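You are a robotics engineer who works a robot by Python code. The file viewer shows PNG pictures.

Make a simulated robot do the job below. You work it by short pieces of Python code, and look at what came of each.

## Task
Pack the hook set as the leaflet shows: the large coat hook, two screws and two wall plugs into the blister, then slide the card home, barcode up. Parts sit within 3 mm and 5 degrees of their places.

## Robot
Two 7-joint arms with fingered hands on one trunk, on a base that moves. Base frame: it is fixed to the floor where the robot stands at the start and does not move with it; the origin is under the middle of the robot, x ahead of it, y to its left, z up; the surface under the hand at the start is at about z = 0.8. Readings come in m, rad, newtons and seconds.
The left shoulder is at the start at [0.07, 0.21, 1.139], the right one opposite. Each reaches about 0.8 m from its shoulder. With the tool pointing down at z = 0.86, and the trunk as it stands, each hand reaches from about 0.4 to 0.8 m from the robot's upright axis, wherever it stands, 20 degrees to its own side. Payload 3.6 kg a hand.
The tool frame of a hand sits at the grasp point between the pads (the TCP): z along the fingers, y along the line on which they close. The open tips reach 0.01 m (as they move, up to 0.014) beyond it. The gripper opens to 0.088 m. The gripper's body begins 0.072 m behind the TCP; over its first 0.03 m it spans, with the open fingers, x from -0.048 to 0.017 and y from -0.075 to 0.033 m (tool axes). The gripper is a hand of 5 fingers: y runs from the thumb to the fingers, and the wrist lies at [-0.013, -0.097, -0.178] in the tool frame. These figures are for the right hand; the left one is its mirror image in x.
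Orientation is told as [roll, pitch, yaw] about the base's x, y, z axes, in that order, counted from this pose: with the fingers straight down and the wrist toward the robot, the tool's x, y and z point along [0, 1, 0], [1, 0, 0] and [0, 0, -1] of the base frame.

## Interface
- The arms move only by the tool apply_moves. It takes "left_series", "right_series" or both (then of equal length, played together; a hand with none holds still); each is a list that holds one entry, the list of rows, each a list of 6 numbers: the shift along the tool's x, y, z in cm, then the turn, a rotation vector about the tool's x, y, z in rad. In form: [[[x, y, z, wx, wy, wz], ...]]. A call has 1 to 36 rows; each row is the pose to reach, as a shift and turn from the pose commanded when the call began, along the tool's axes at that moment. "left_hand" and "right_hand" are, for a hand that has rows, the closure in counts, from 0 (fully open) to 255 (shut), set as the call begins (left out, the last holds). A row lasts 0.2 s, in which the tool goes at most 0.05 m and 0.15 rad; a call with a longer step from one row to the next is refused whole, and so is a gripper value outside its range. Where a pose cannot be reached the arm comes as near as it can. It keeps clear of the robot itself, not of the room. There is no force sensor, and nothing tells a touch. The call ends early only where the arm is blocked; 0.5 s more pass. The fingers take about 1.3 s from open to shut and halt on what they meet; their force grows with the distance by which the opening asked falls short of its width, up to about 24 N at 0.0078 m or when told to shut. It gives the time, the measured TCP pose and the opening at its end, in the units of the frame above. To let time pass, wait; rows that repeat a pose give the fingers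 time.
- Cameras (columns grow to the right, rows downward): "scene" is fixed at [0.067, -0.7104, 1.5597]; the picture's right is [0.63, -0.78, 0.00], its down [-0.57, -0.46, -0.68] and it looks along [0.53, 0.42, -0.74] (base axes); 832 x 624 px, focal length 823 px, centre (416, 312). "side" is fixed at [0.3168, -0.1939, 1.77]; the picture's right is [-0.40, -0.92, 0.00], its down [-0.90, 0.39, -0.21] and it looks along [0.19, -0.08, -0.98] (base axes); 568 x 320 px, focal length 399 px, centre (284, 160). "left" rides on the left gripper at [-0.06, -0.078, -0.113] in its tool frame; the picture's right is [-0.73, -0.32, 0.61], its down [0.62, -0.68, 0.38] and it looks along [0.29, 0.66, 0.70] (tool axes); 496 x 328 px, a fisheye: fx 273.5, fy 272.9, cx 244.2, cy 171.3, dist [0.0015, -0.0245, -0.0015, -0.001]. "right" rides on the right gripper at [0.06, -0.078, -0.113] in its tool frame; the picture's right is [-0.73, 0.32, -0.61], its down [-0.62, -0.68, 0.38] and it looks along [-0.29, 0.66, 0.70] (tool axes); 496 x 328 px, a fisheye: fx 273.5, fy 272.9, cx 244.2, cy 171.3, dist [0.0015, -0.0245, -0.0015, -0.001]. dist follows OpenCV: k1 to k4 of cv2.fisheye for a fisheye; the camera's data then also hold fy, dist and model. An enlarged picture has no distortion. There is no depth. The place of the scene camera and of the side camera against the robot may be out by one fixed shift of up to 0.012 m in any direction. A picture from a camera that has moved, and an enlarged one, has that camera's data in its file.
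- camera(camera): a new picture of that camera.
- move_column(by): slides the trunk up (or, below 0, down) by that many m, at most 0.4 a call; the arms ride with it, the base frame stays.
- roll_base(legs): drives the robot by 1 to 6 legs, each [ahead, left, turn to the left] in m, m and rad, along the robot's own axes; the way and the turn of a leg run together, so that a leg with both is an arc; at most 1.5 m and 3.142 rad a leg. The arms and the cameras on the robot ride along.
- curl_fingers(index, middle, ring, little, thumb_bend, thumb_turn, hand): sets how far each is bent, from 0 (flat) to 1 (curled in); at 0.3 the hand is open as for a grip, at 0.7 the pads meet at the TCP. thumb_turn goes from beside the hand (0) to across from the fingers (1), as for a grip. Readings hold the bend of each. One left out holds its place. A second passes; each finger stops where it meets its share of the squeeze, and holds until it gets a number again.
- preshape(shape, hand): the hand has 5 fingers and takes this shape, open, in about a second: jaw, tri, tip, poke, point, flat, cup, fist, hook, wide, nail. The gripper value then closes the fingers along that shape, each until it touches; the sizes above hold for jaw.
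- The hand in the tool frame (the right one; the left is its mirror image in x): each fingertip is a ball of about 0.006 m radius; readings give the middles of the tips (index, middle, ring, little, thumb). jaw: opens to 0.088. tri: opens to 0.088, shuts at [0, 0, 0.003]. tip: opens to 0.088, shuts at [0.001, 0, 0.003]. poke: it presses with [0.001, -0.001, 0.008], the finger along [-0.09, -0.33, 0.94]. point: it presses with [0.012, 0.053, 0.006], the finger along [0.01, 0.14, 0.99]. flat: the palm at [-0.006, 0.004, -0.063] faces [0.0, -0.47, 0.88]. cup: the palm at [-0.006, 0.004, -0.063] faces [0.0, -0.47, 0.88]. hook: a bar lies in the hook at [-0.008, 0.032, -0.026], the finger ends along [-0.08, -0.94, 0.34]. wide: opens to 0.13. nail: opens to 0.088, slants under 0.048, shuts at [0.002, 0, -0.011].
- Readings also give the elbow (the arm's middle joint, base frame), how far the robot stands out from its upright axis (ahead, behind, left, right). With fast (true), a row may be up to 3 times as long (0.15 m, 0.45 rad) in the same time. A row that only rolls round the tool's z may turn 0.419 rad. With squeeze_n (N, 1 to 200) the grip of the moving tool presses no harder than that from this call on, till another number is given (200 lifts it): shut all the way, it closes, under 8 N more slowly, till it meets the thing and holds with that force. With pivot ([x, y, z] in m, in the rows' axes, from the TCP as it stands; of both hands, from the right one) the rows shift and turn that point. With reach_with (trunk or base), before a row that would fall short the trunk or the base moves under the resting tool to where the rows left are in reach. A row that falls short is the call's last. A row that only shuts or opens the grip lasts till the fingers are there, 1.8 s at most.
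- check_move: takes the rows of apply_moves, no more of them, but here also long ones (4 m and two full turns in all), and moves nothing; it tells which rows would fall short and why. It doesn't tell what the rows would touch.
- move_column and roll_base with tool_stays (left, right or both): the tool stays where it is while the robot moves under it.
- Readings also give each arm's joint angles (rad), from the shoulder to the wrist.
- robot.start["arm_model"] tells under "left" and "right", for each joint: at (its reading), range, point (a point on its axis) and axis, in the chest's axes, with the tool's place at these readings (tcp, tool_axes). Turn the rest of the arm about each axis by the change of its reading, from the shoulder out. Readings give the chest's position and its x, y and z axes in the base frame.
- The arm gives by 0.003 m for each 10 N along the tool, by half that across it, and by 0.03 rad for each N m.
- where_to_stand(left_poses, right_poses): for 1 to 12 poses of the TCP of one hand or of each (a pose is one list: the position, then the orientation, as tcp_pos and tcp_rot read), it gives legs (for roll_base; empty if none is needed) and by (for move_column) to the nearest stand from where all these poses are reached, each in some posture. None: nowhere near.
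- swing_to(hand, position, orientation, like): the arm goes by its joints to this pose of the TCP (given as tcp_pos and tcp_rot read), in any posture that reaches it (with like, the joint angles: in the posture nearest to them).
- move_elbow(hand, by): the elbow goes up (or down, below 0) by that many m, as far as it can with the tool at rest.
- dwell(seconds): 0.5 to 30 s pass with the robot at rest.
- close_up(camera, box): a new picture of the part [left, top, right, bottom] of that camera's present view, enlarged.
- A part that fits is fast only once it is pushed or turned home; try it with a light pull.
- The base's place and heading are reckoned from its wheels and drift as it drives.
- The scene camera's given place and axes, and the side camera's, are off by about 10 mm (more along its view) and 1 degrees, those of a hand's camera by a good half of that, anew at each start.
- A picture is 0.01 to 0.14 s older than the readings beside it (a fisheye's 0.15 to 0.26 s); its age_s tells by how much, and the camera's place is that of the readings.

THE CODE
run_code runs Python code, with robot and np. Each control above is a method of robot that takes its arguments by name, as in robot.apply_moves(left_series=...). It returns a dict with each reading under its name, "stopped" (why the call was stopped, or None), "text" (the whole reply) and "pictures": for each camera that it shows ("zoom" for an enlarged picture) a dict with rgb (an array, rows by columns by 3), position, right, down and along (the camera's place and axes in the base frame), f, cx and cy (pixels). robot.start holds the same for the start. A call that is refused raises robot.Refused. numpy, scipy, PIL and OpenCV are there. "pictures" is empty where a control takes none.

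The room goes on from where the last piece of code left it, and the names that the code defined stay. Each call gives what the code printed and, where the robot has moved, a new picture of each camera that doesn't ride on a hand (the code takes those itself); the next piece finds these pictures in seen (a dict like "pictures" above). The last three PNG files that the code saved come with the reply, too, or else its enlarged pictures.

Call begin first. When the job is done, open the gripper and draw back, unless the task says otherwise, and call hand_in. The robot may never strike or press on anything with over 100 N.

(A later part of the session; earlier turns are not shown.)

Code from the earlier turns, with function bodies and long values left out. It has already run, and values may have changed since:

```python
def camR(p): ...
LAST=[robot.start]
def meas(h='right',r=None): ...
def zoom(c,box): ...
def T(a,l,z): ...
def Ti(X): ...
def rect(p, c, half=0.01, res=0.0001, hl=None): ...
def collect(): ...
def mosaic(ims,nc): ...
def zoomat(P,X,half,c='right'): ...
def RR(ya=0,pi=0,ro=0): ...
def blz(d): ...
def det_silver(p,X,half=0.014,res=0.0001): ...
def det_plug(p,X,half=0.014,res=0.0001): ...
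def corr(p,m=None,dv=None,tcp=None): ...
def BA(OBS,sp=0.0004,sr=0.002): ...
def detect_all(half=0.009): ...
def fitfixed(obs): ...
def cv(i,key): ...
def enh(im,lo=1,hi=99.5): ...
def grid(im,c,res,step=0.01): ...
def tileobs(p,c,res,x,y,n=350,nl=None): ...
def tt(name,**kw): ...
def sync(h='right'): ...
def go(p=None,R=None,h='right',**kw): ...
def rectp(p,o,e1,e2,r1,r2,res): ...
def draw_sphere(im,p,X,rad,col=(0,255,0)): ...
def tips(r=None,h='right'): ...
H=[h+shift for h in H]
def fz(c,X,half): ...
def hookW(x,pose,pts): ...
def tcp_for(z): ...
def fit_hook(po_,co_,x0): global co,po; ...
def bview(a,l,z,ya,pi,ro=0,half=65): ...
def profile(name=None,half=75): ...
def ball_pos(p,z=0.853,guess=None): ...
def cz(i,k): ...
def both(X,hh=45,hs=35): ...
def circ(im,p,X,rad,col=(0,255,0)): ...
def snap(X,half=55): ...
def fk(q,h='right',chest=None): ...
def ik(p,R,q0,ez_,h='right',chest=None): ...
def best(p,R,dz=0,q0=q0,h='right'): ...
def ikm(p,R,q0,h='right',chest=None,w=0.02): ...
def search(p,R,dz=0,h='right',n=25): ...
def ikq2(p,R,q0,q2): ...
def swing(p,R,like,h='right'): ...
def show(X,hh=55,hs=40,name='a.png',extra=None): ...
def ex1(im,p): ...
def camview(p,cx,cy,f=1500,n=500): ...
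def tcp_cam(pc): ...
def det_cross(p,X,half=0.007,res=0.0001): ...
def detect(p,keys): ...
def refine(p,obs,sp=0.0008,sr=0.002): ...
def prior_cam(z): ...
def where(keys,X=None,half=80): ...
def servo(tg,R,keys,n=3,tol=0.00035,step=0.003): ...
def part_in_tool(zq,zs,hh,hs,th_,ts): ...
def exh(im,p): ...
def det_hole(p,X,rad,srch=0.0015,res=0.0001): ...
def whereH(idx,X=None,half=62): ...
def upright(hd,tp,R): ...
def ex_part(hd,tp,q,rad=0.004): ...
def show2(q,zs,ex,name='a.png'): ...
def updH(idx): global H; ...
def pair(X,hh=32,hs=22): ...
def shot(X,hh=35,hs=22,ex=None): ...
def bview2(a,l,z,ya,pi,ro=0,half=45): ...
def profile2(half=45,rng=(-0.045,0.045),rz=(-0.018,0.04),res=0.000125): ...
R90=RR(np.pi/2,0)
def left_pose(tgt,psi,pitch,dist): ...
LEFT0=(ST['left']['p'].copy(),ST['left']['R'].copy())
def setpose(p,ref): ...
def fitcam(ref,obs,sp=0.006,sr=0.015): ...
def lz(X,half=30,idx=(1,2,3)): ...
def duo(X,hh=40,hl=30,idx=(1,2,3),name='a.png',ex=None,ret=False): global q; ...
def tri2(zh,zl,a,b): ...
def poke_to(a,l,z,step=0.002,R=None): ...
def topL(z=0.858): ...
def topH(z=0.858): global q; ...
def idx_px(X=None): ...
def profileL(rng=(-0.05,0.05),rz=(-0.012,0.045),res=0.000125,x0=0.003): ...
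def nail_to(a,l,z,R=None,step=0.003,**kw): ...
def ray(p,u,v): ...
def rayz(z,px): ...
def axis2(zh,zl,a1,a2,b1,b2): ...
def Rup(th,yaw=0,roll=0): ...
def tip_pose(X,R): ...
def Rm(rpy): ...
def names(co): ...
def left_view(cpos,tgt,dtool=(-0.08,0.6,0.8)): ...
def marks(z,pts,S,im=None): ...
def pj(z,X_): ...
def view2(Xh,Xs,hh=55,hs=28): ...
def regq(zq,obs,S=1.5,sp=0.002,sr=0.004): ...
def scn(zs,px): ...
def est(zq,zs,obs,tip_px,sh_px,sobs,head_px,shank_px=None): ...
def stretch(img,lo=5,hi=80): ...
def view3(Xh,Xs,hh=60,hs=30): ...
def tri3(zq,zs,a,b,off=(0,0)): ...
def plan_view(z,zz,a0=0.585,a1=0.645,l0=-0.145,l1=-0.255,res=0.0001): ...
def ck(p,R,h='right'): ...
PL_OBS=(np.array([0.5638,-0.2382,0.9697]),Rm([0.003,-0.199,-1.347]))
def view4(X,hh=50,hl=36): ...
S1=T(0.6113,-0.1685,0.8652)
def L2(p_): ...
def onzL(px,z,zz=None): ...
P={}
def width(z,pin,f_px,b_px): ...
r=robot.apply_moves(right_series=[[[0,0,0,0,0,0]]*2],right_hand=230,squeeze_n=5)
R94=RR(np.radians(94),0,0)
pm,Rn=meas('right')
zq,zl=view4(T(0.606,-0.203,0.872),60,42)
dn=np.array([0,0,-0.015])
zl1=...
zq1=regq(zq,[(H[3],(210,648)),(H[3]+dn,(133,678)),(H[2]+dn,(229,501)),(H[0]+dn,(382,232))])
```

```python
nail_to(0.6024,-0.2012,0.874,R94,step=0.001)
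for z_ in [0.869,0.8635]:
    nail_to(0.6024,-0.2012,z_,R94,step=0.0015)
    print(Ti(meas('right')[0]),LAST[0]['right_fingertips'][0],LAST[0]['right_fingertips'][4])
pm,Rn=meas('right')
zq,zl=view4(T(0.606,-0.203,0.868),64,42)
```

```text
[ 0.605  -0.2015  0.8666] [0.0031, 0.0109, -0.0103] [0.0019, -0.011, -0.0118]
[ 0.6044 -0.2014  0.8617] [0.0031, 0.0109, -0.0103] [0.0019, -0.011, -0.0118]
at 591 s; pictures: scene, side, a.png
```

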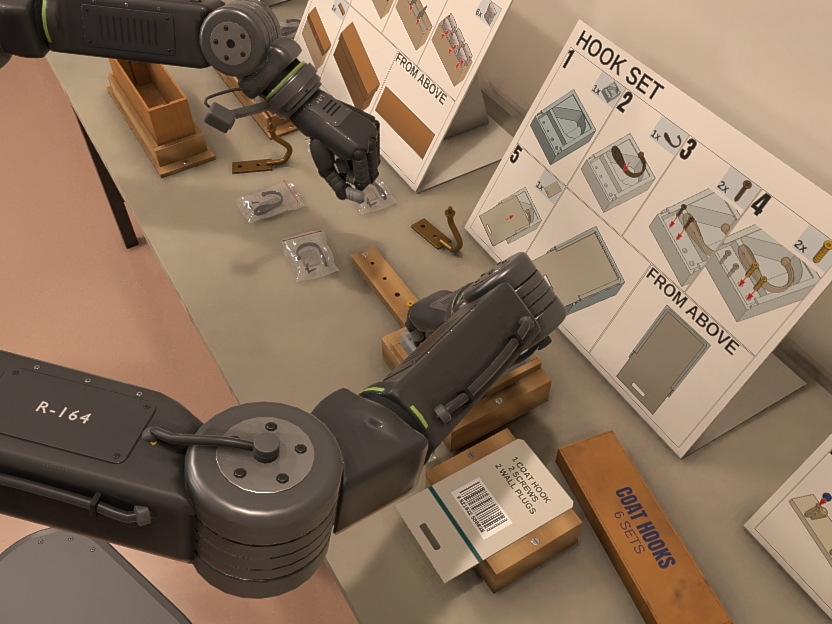

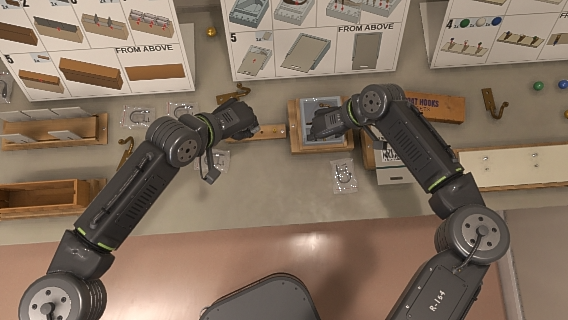

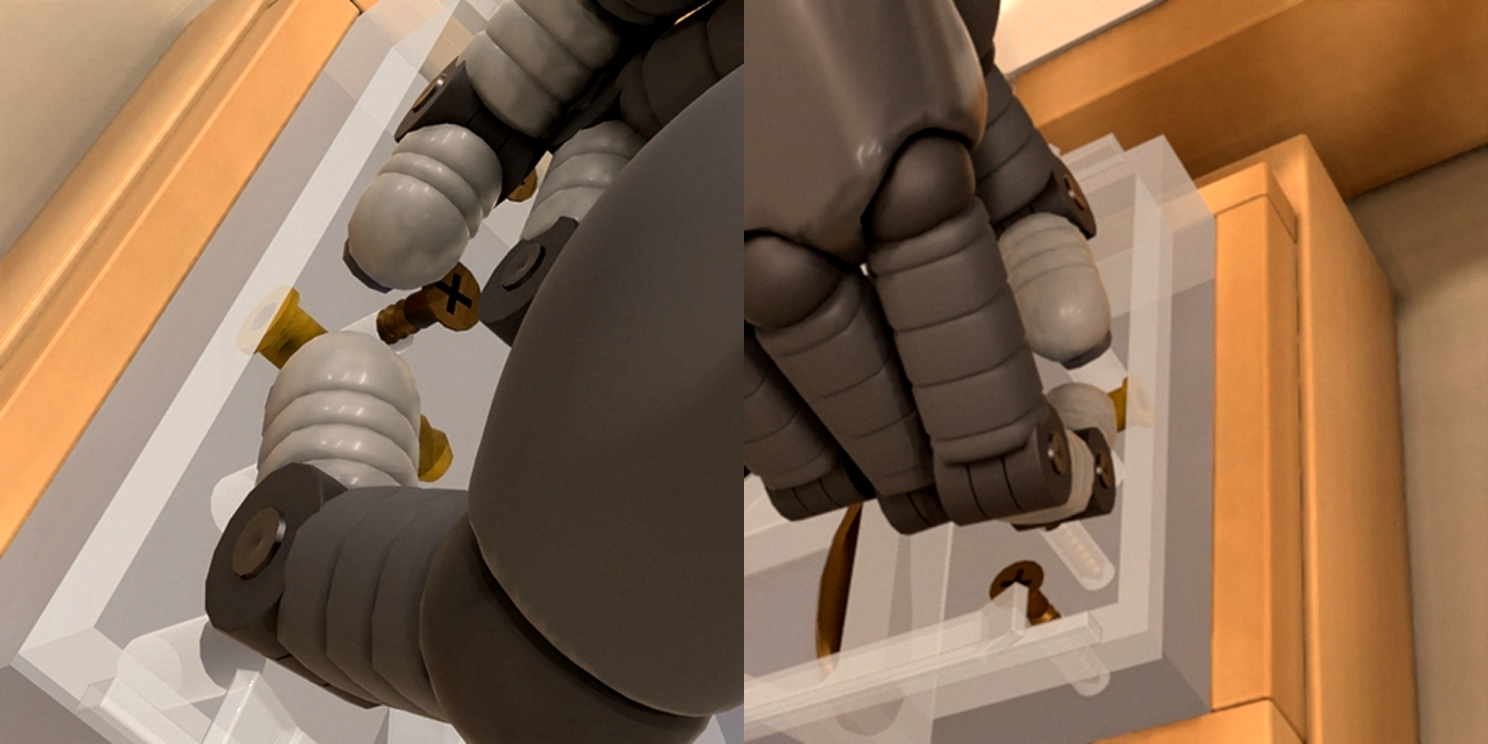

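```python
for z_ in [0.859,0.8548]:
    nail_to(0.6024,-0.2012,z_,R94,step=0.0012)
    print(Ti(meas('right')[0]),LAST[0]['right_fingertips'][0],LAST[0]['right_fingertips'][4])
pm,Rn=meas('right')
zq,zl=view4(T(0.606,-0.203,0.866),64,42)
```

```text
[ 0.6053 -0.2002  0.8568] [0.0031, 0.0109, -0.0103] [0.0019, -0.011, -0.0118]
[ 0.6045 -0.2017  0.854 ] [0.0031, 0.0109, -0.0103] [0.0019, -0.011, -0.0118]
at 594 s; pictures: scene, side, a.png
```

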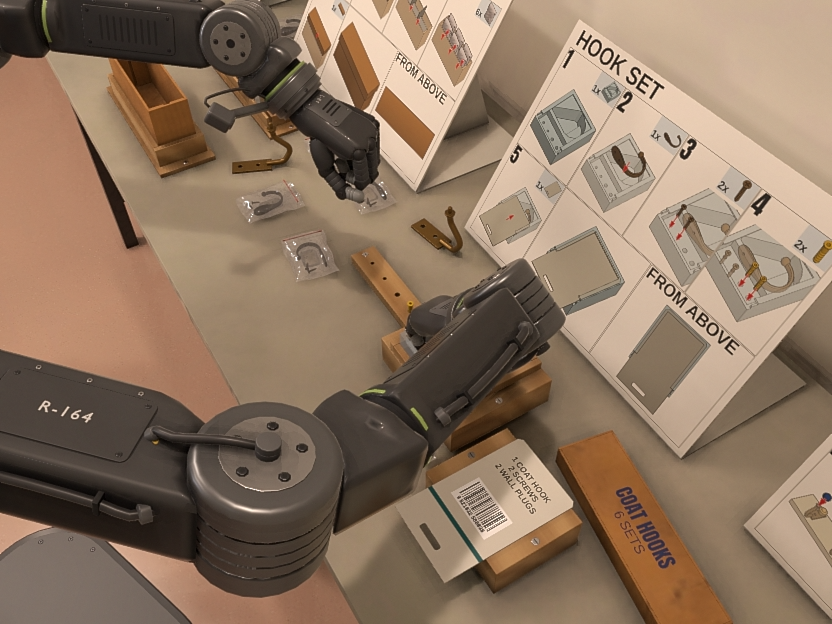

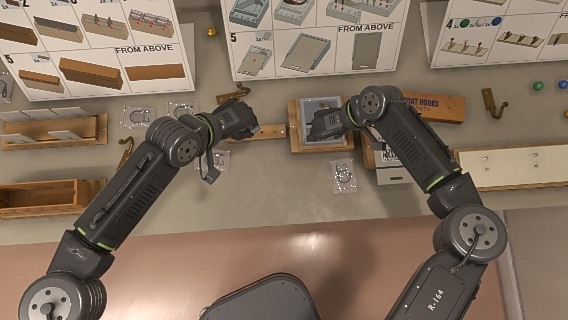

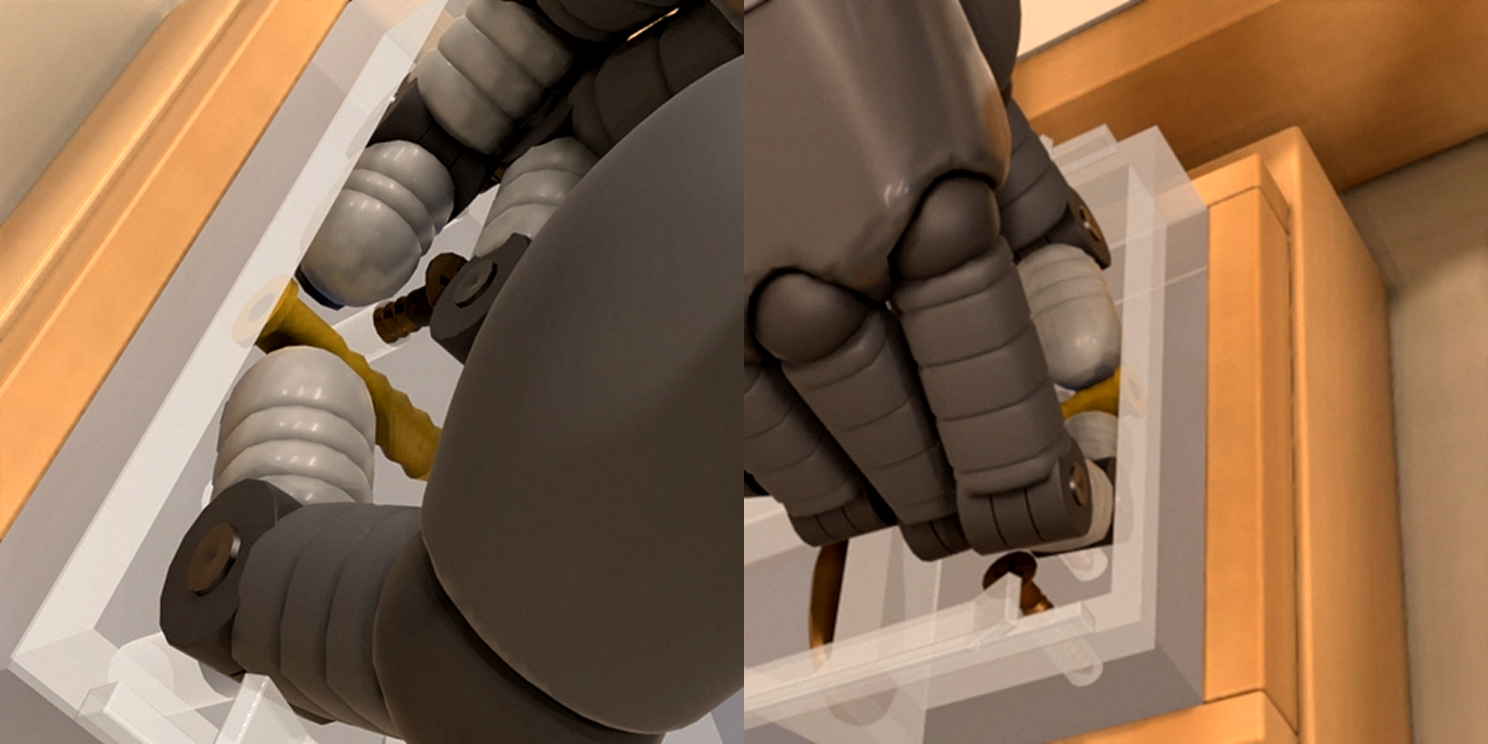

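```python
nail_to(0.6026,-0.2012,0.8540,R94,step=0.001)
print(Ti(meas('right')[0]),LAST[0]['right_fingertips'][0],LAST[0]['right_fingertips'][4])
r=robot.apply_moves(right_series=[[[0,0,0,0,0,0]]*6],right_hand=255,squeeze_n=5); LAST[0]=r
print(r['right_finger_gap'],Ti(meas('right')[0]),LAST[0]['right_fingertips'][0],LAST[0]['right_fingertips'][4])
zq,zl=view4(T(0.606,-0.203,0.866),64,42)
```

```text
[ 0.6051 -0.201   0.8537] [0.0031, 0.0109, -0.0103] [0.0021, -0.011, -0.0107]
0.0031 [ 0.606  -0.2002  0.8513] [0.0027, 0.0072, -0.0113] [0.0027, -0.0071, -0.0119]
at 596 s; pictures: scene, side, a.png
```

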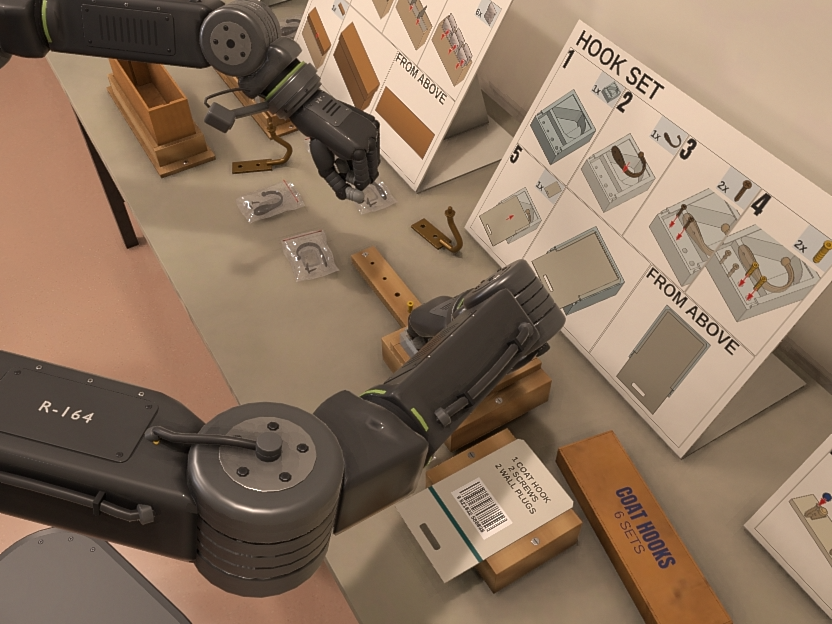

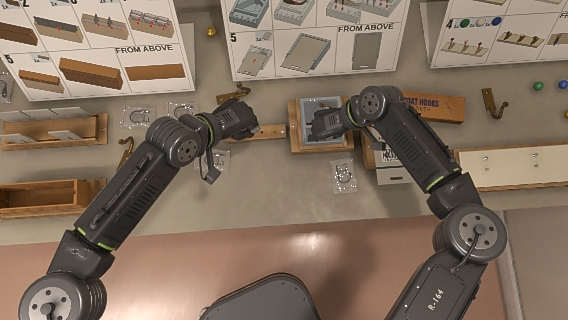

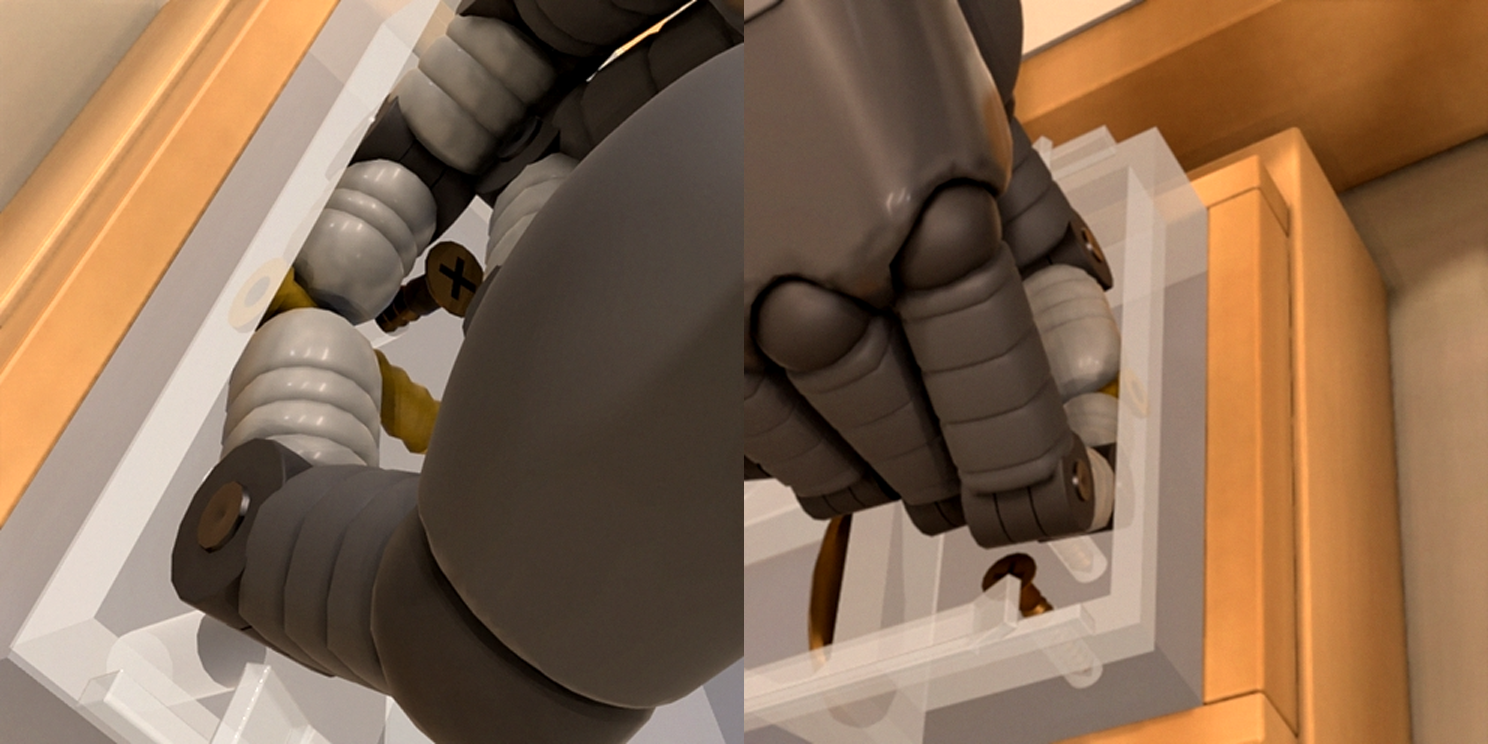

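```python
nail_to(0.6027,-0.2014,0.8610,R94,step=0.0012)
print(LAST[0]['right_finger_gap'],Ti(meas('right')[0]),LAST[0]['right_fingertips'][0],LAST[0]['right_fingertips'][4])
zq,zl=view4(T(0.606,-0.203,0.866),64,42)
```

```text
0.0026 [ 0.6053 -0.2016  0.8582] [0.0027, 0.0072, -0.0113] [0.0027, -0.0071, -0.0119]
at 599 s; pictures: scene, side, a.png
```

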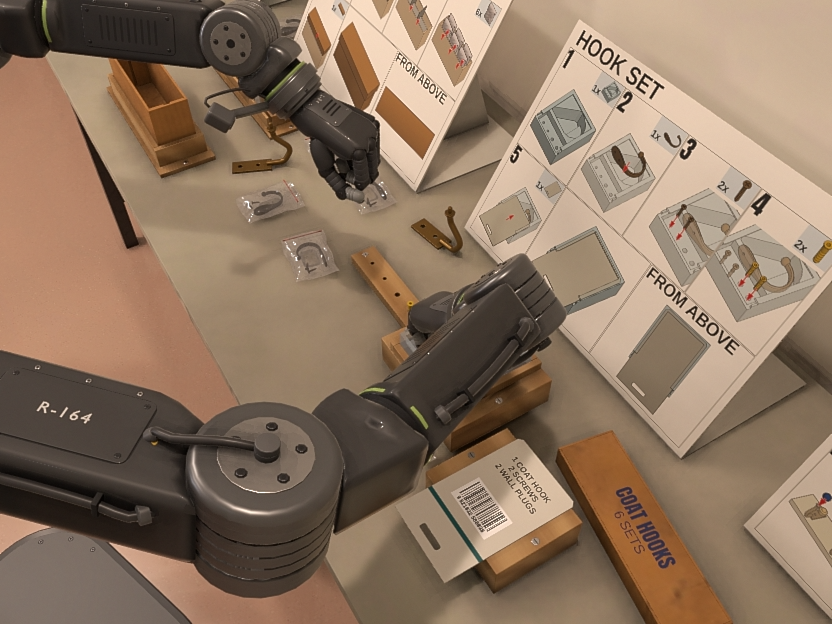

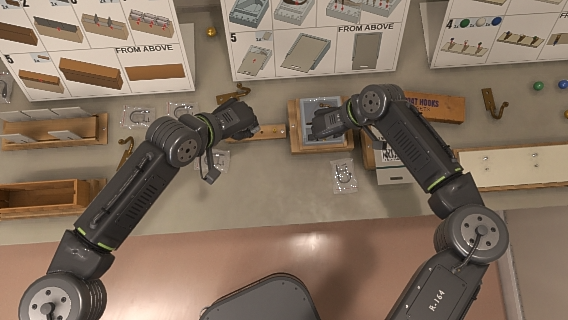

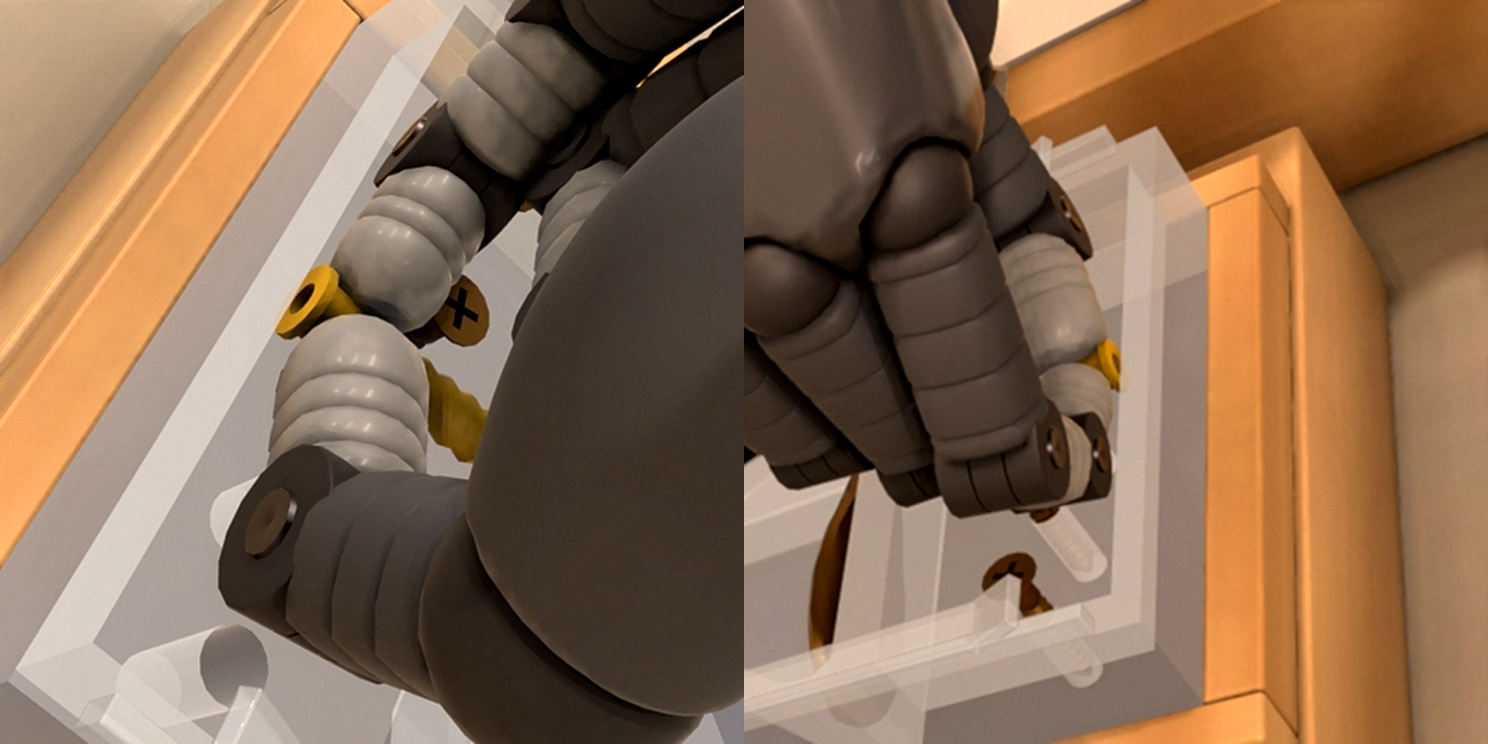

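```python
nail_to(0.6030,-0.2016,0.870,R94,step=0.003)
nail_to(0.606,-0.203,0.888,R94,step=0.006)
print(LAST[0]['right_finger_gap'],Ti(meas('right')[0]),LAST[0]['right_fingertips'])
pm,Rn=meas('right')
zq,zl=view4(T(0.612,-0.203,0.882),64,50)
for i_ in range(4): print(i_,pj(zq,H[i_])*1.5,pj(zl,H[i_])*1.5+[744,0])
```

```text
0.0027 [ 0.6081 -0.2026  0.8861] [[0.0028, 0.0055, -0.0114], [-0.007, -0.0017, -0.0477], [-0.0211, -0.0039, -0.054], [-0.0309, -0.0048, -0.0578], [0.0027, -0.0071, -0.0119]]
0 [353.4384 209.6078] [1145.0154  659.8862]
1 [287.2509 322.7274] [1149.5731  570.1635]
2 [210.2613 452.9026] [1154.207   486.5702]
3 [118.4215 607.82  ] [1158.7242  407.9683]
at 601 s; pictures: scene, side, a.png
```

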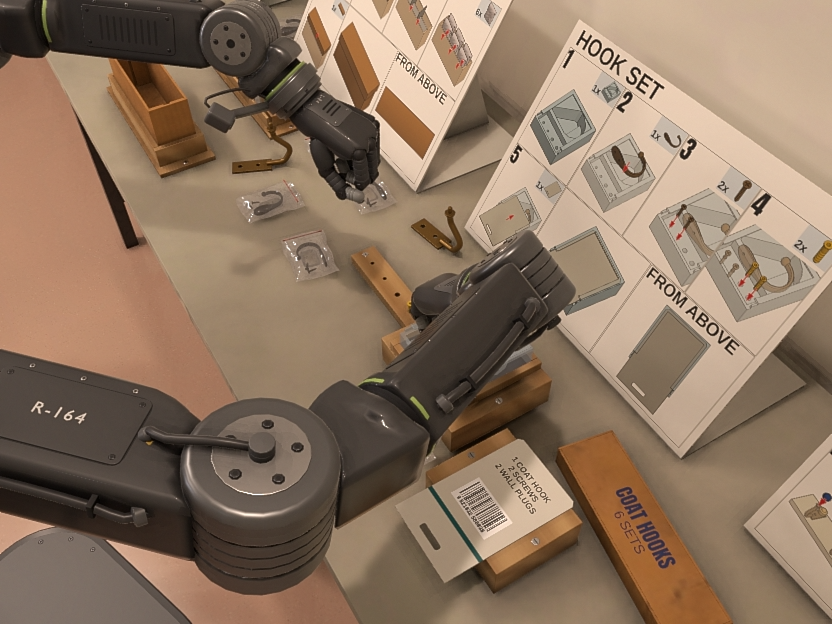

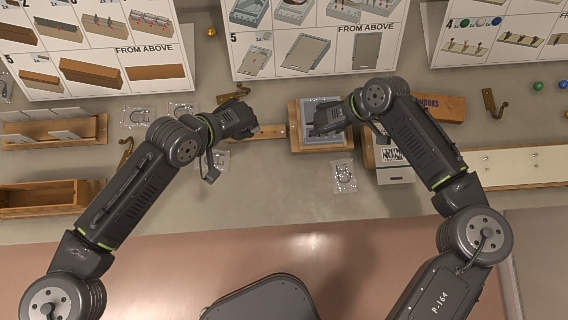

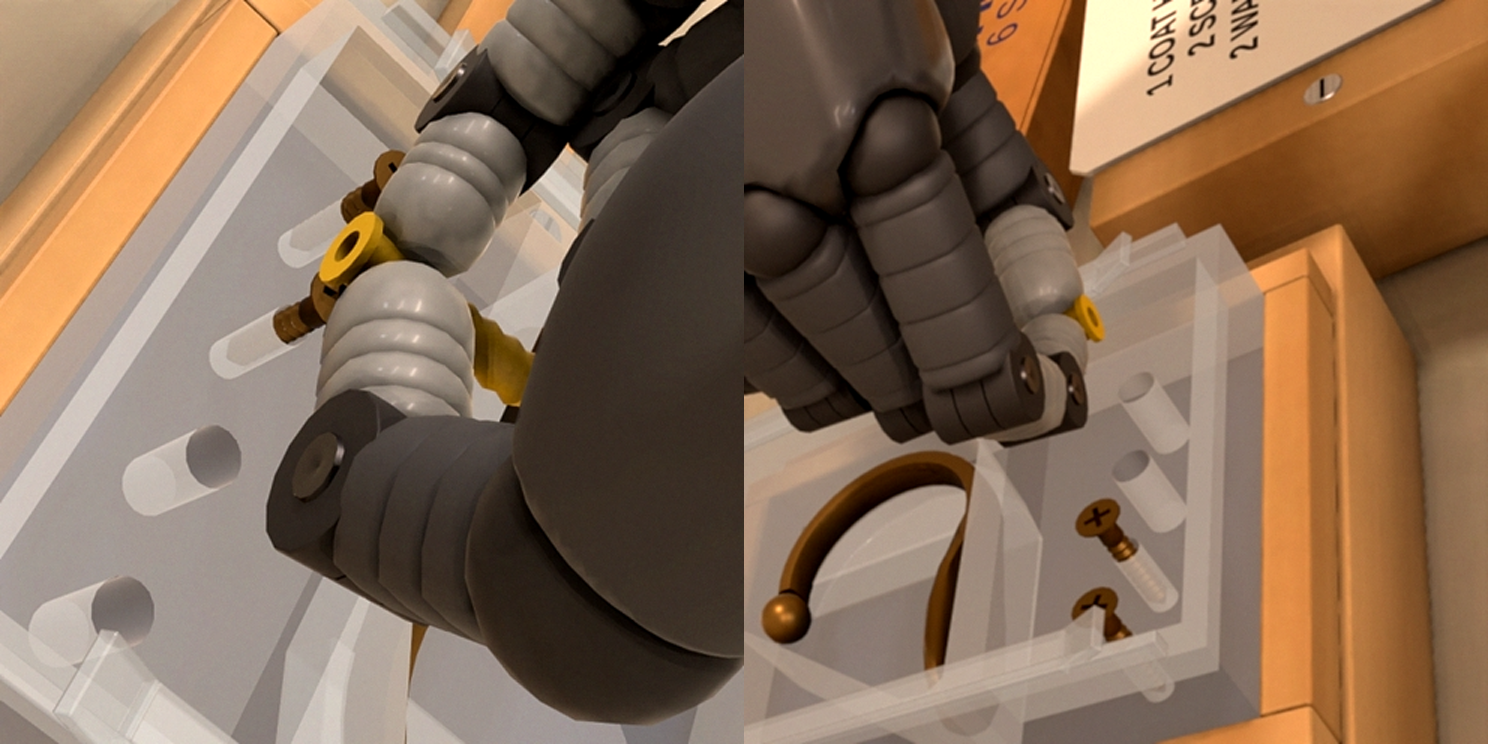

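```python
LPARK=(LEFT0[0]+np.array([0,0.08,0]),LEFT0[1])
go(PL_OBS[0]+np.array([-0.03,0.04,0.06]),PL_OBS[1],h='left',step=0.04)
go(LPARK[0],LPARK[1],h='left',step=0.04,astep=0.14)
go(T(0.602,-0.203,0.90),R94,step=0.01)
go(T(0.53,-0.16,0.895),RR(np.radians(80),0,0),step=0.015)
go(T(0.50,-0.12,0.84),RR(np.radians(60),0,0),step=0.015)
Rm70=RR(np.radians(-70),0,0)
print(ck(T(0.50,-0.12,0.83),RR(0,0,0)))
go(T(0.50,-0.12,0.83),RR(0,0,0),step=0.01,astep=0.12)
print(LAST[0]['right_joint angles'],ck(T(0.50,-0.12,0.82),Rm70), LAST[0]['right_finger_gap'])
pm,Rn=meas('right')
zq,zs=view2(pm,pm,60,34)
```

```text
at [ 0.5336 -0.1972  1.0302] rpy [ 0.007 -0.199 -1.342] err mm [-0.2  1.   0.5] gap 0.0 t 602.4
at [0.4653 0.053  1.1145] rpy [ 0.001 -0.003  0.002] err mm [-1.5  0.2  1.4] gap 0.0 t 605.0
at [ 0.4978 -0.3943  0.8995] rpy [-0.002 -0.002  1.293] err mm [-0.0735  0.3327 -0.5   ] gap 0.0027 t 605.9
at [ 0.4442 -0.3291  0.8954] rpy [-0.001 -0.005  1.056] err mm [-0.4585  0.7163  0.4   ] gap 0.0027 t 607.6
at [ 0.4287 -0.2828  0.8402] rpy [ 0.004 -0.003  0.703] err mm [-1.2541 -0.7726  0.2   ] gap 0.0024 t 609.2
ok
at [ 0.429  -0.2837  0.8321] rpy [ 0.004 -0.001 -0.347] err mm [-0.9541 -1.6726  2.1   ] gap 0.0023 t 611.6
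[1.105, 1.276, -1.574, 2.302, 0.489, -1.29, 1.602] ok 0.0023
at 612 s; pictures: scene, side, a.png
```

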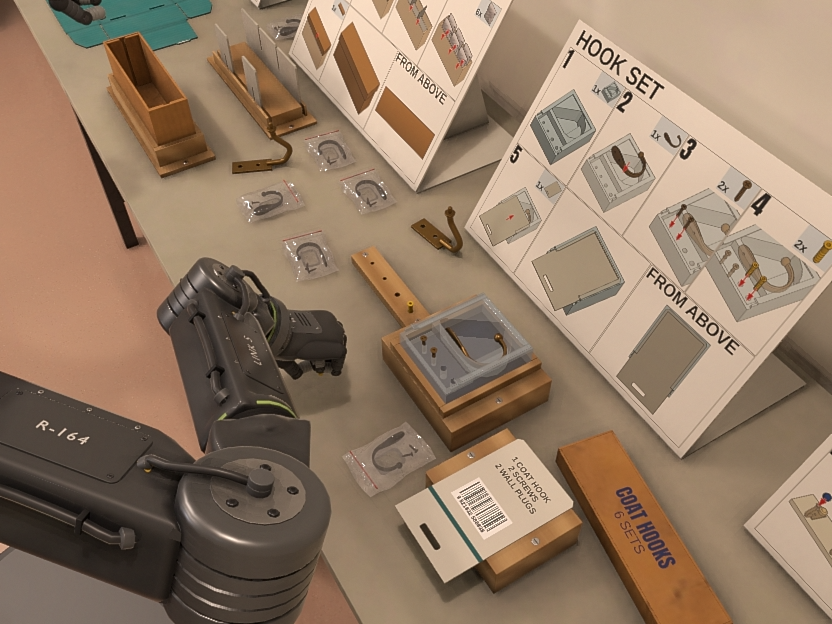

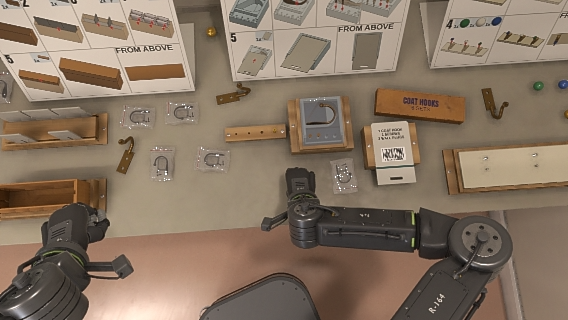

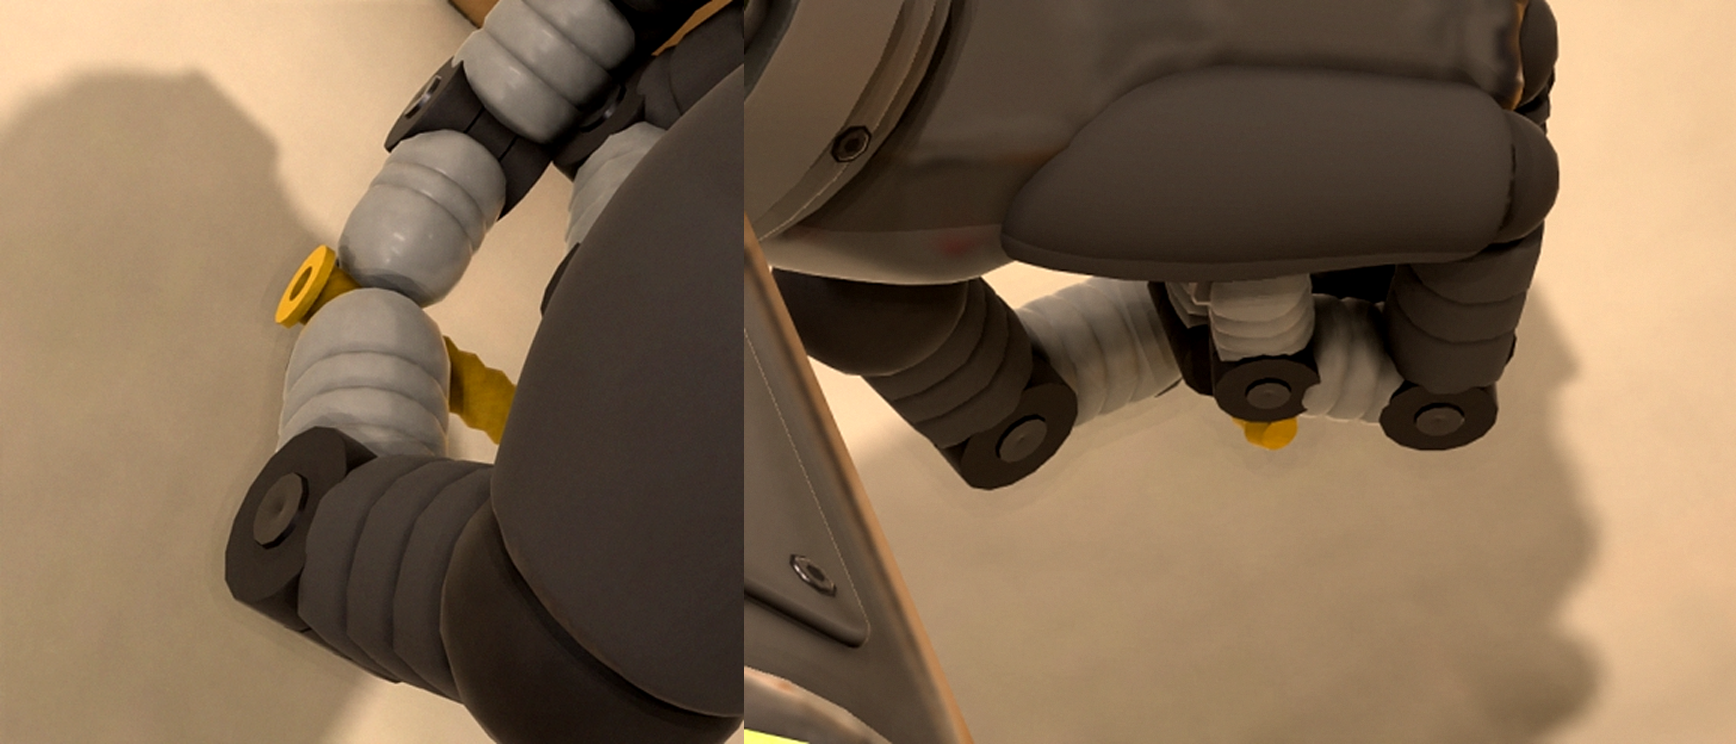

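```python
go(T(0.50,-0.12,0.825),Rm70,step=0.01,astep=0.1)
print(LAST[0]['right_joint angles'], LAST[0]['right_elbow'])
go(T(0.50,-0.12,0.806),Rm70,step=0.004)
pm,Rn=meas('right'); print(LAST[0]['right_fingertips'])
zq,zs=view2(pm,pm,60,34)
```

```text
at [ 0.4296 -0.2821  0.8255] rpy [-0.005  0.001 -1.562] err mm [-0.3541 -0.0726  0.5   ] gap 0.0022 t 615.8
[1.908, 0.621, -2.503, 2.0, 1.349, -1.422, 2.909] [0.3247, -0.3737, 1.2094]
at [ 0.4296 -0.2814  0.805 ] rpy [-0.005  0.001 -1.562] err mm [-0.3541  0.6274 -1.    ] gap 0.0022 t 617.1
[[0.0028, 0.0055, -0.0114], [-0.007, -0.0017, -0.0477], [-0.0211, -0.0039, -0.054], [-0.0309, -0.0048, -0.0578], [0.0027, -0.0071, -0.0119]]
at 618 s; pictures: scene, side, a.png
```

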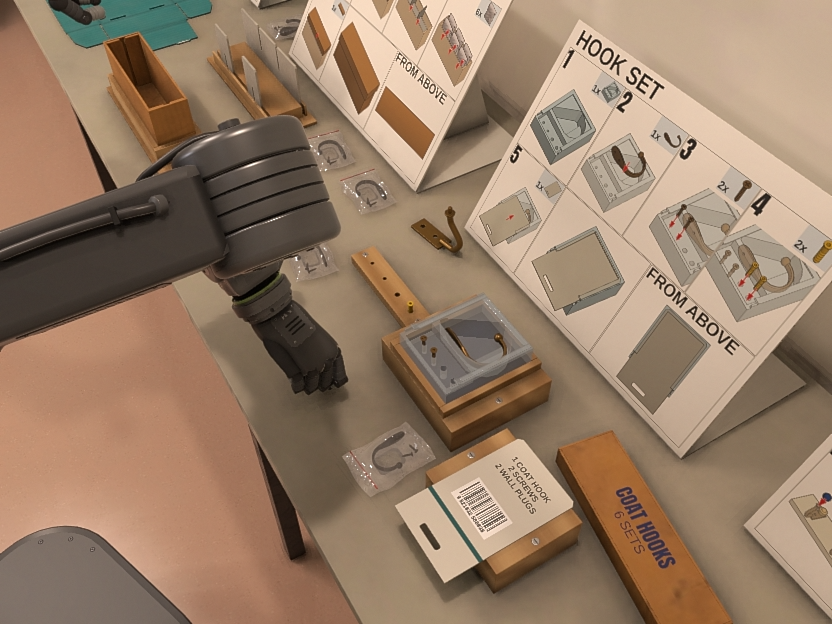

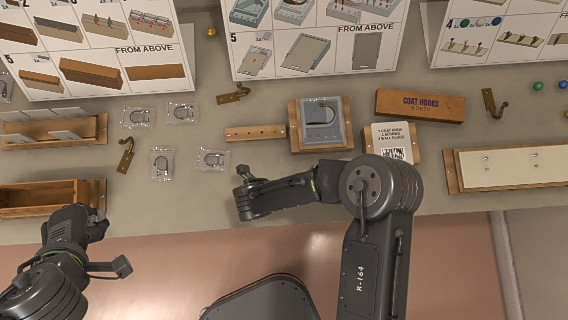

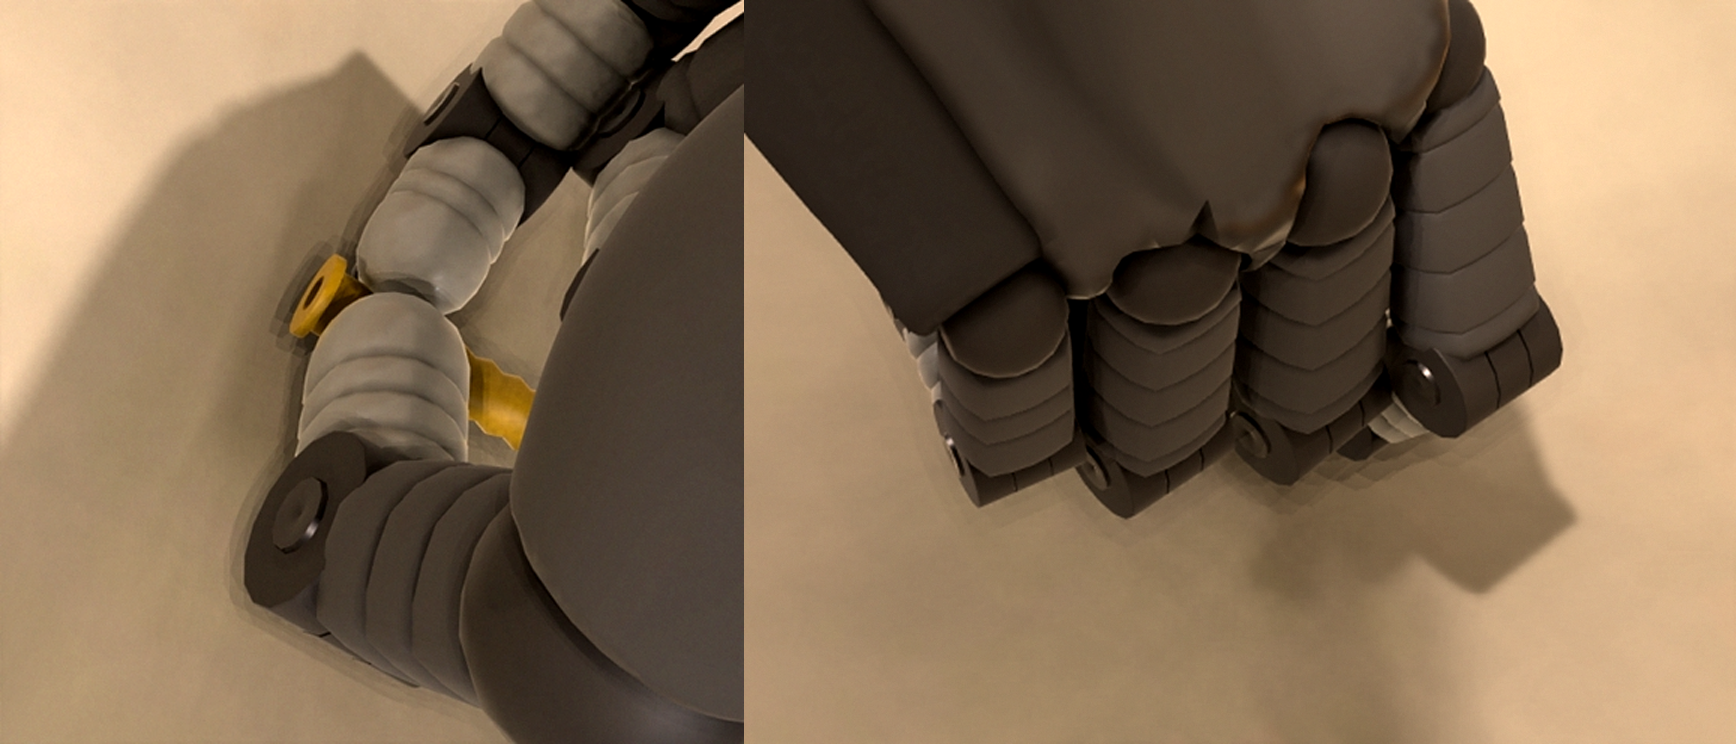

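```python
go(T(0.50,-0.12,0.7992),Rm70,step=0.0015)
print(LAST[0]['right_fingertips'])
r=robot.apply_moves(right_series=[[[0,0,0,0,0,0]]*4],right_hand=222); LAST[0]=r
print(r['right_finger_gap'],r['right_fingertips'],Ti(meas('right')[0]))
go(T(0.50,-0.12,0.812),Rm70,step=0.003)
go(T(0.50,-0.12,0.835),Rm70,step=0.01)
zq,zs=view2(T(0.495,-0.122,0.804),T(0.495,-0.122,0.804),60,34)
```

```text
at [ 0.4298 -0.2806  0.7999] rpy [-0.005  0.001 -1.562] err mm [-0.1541  1.4274  0.7   ] gap 0.0022 t 618.9
[[0.0028, 0.0055, -0.0114], [-0.007, -0.0017, -0.0477], [-0.0211, -0.0039, -0.054], [-0.0309, -0.0048, -0.0578], [0.0027, -0.0071, -0.0119]]
0.0122 [[0.0038, 0.0126, -0.0111], [-0.007, -0.0032, -0.0399], [-0.0212, -0.0067, -0.047], [-0.0309, -0.0073, -0.0527], [0.0026, -0.0119, -0.0114]] [ 0.4993 -0.1188  0.7997]
at [ 0.4313 -0.281   0.8118] rpy [-0.005  0.001 -1.562] err mm [ 1.3459  1.0274 -0.2   ] gap 0.0122 t 622.2
at [ 0.4312 -0.2817  0.8344] rpy [-0.005  0.003 -1.562] err mm [ 1.2459  0.3274 -0.6   ] gap 0.0122 t 623.2
at 624 s; pictures: scene, side, a.png
```

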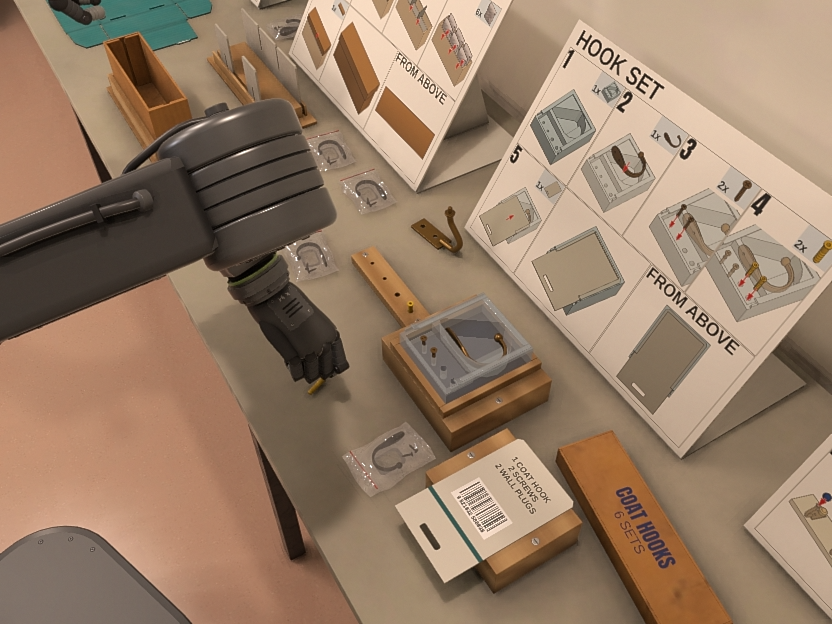

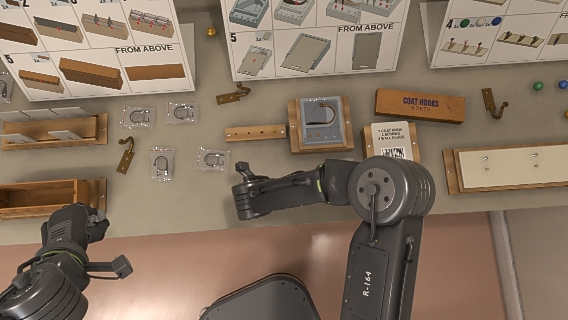

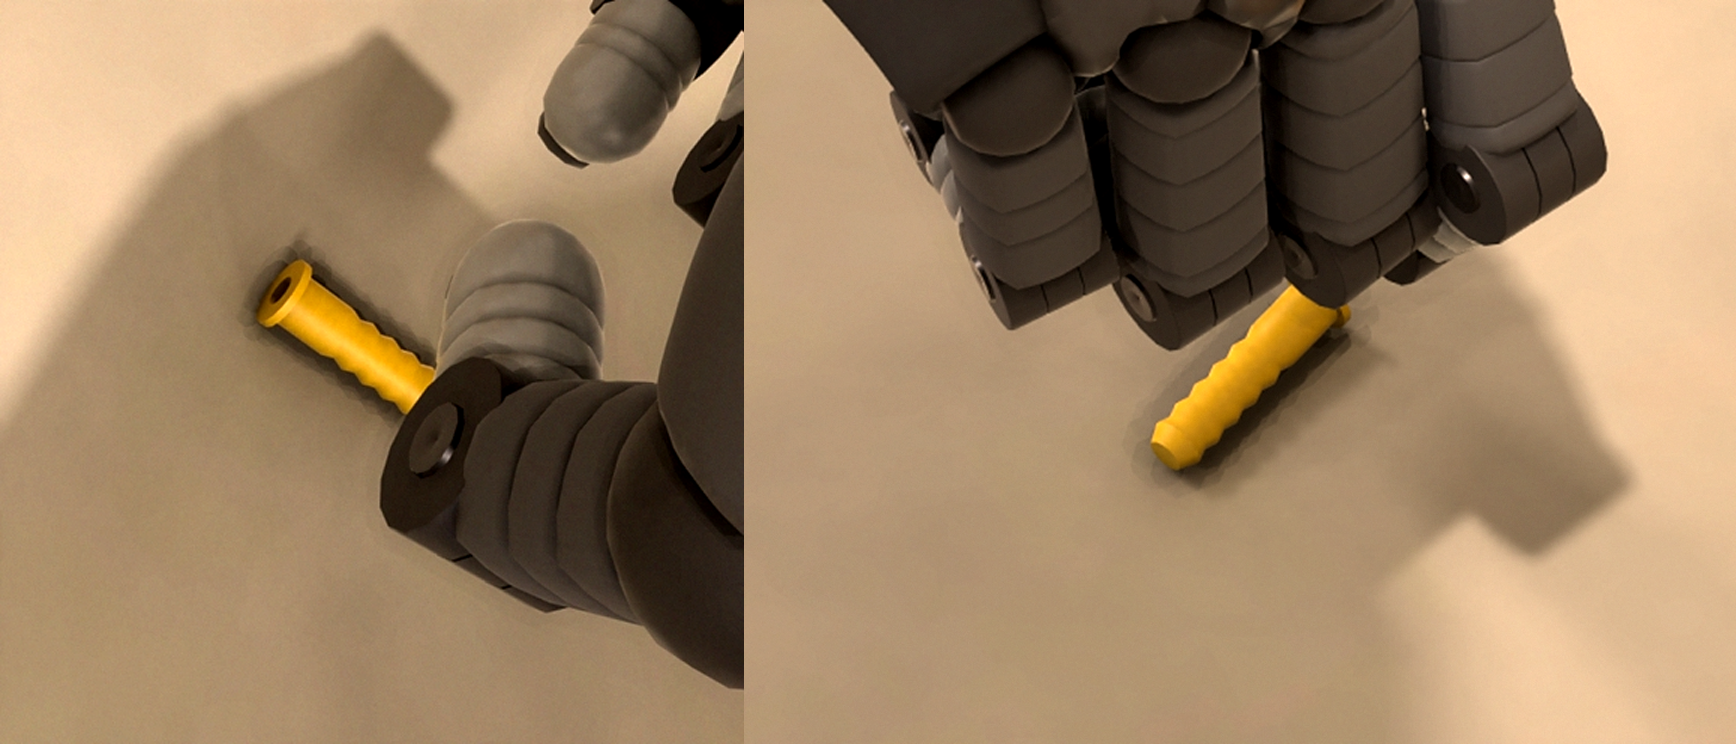

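```python
go(T(0.505,-0.12,0.85),RR(np.radians(-10),0,0),step=0.01,astep=0.12)
go(T(0.515,-0.115,0.865),RR(np.radians(20),0,0),step=0.01,astep=0.12)
print(LAST[0]['right_joint angles'])
zq,zs=view2(T(0.495,-0.122,0.804),T(0.495,-0.122,0.804),45,24)
```

```text
at [ 0.4359 -0.285   0.8495] rpy [-0.002  0.006 -0.519] err mm [ 1.2405 -1.2816 -0.5   ] gap 0.0122 t 626.1
at [ 0.4469 -0.2821  0.8653] rpy [ 0.005 -0.002  0.004] err mm [1.1388 0.295  0.3   ] gap 0.0122 t 627.6
[1.946, 1.295, -2.368, 2.267, 0.672, -0.897, 1.337]
at 628 s; pictures: scene, side, a.png
```

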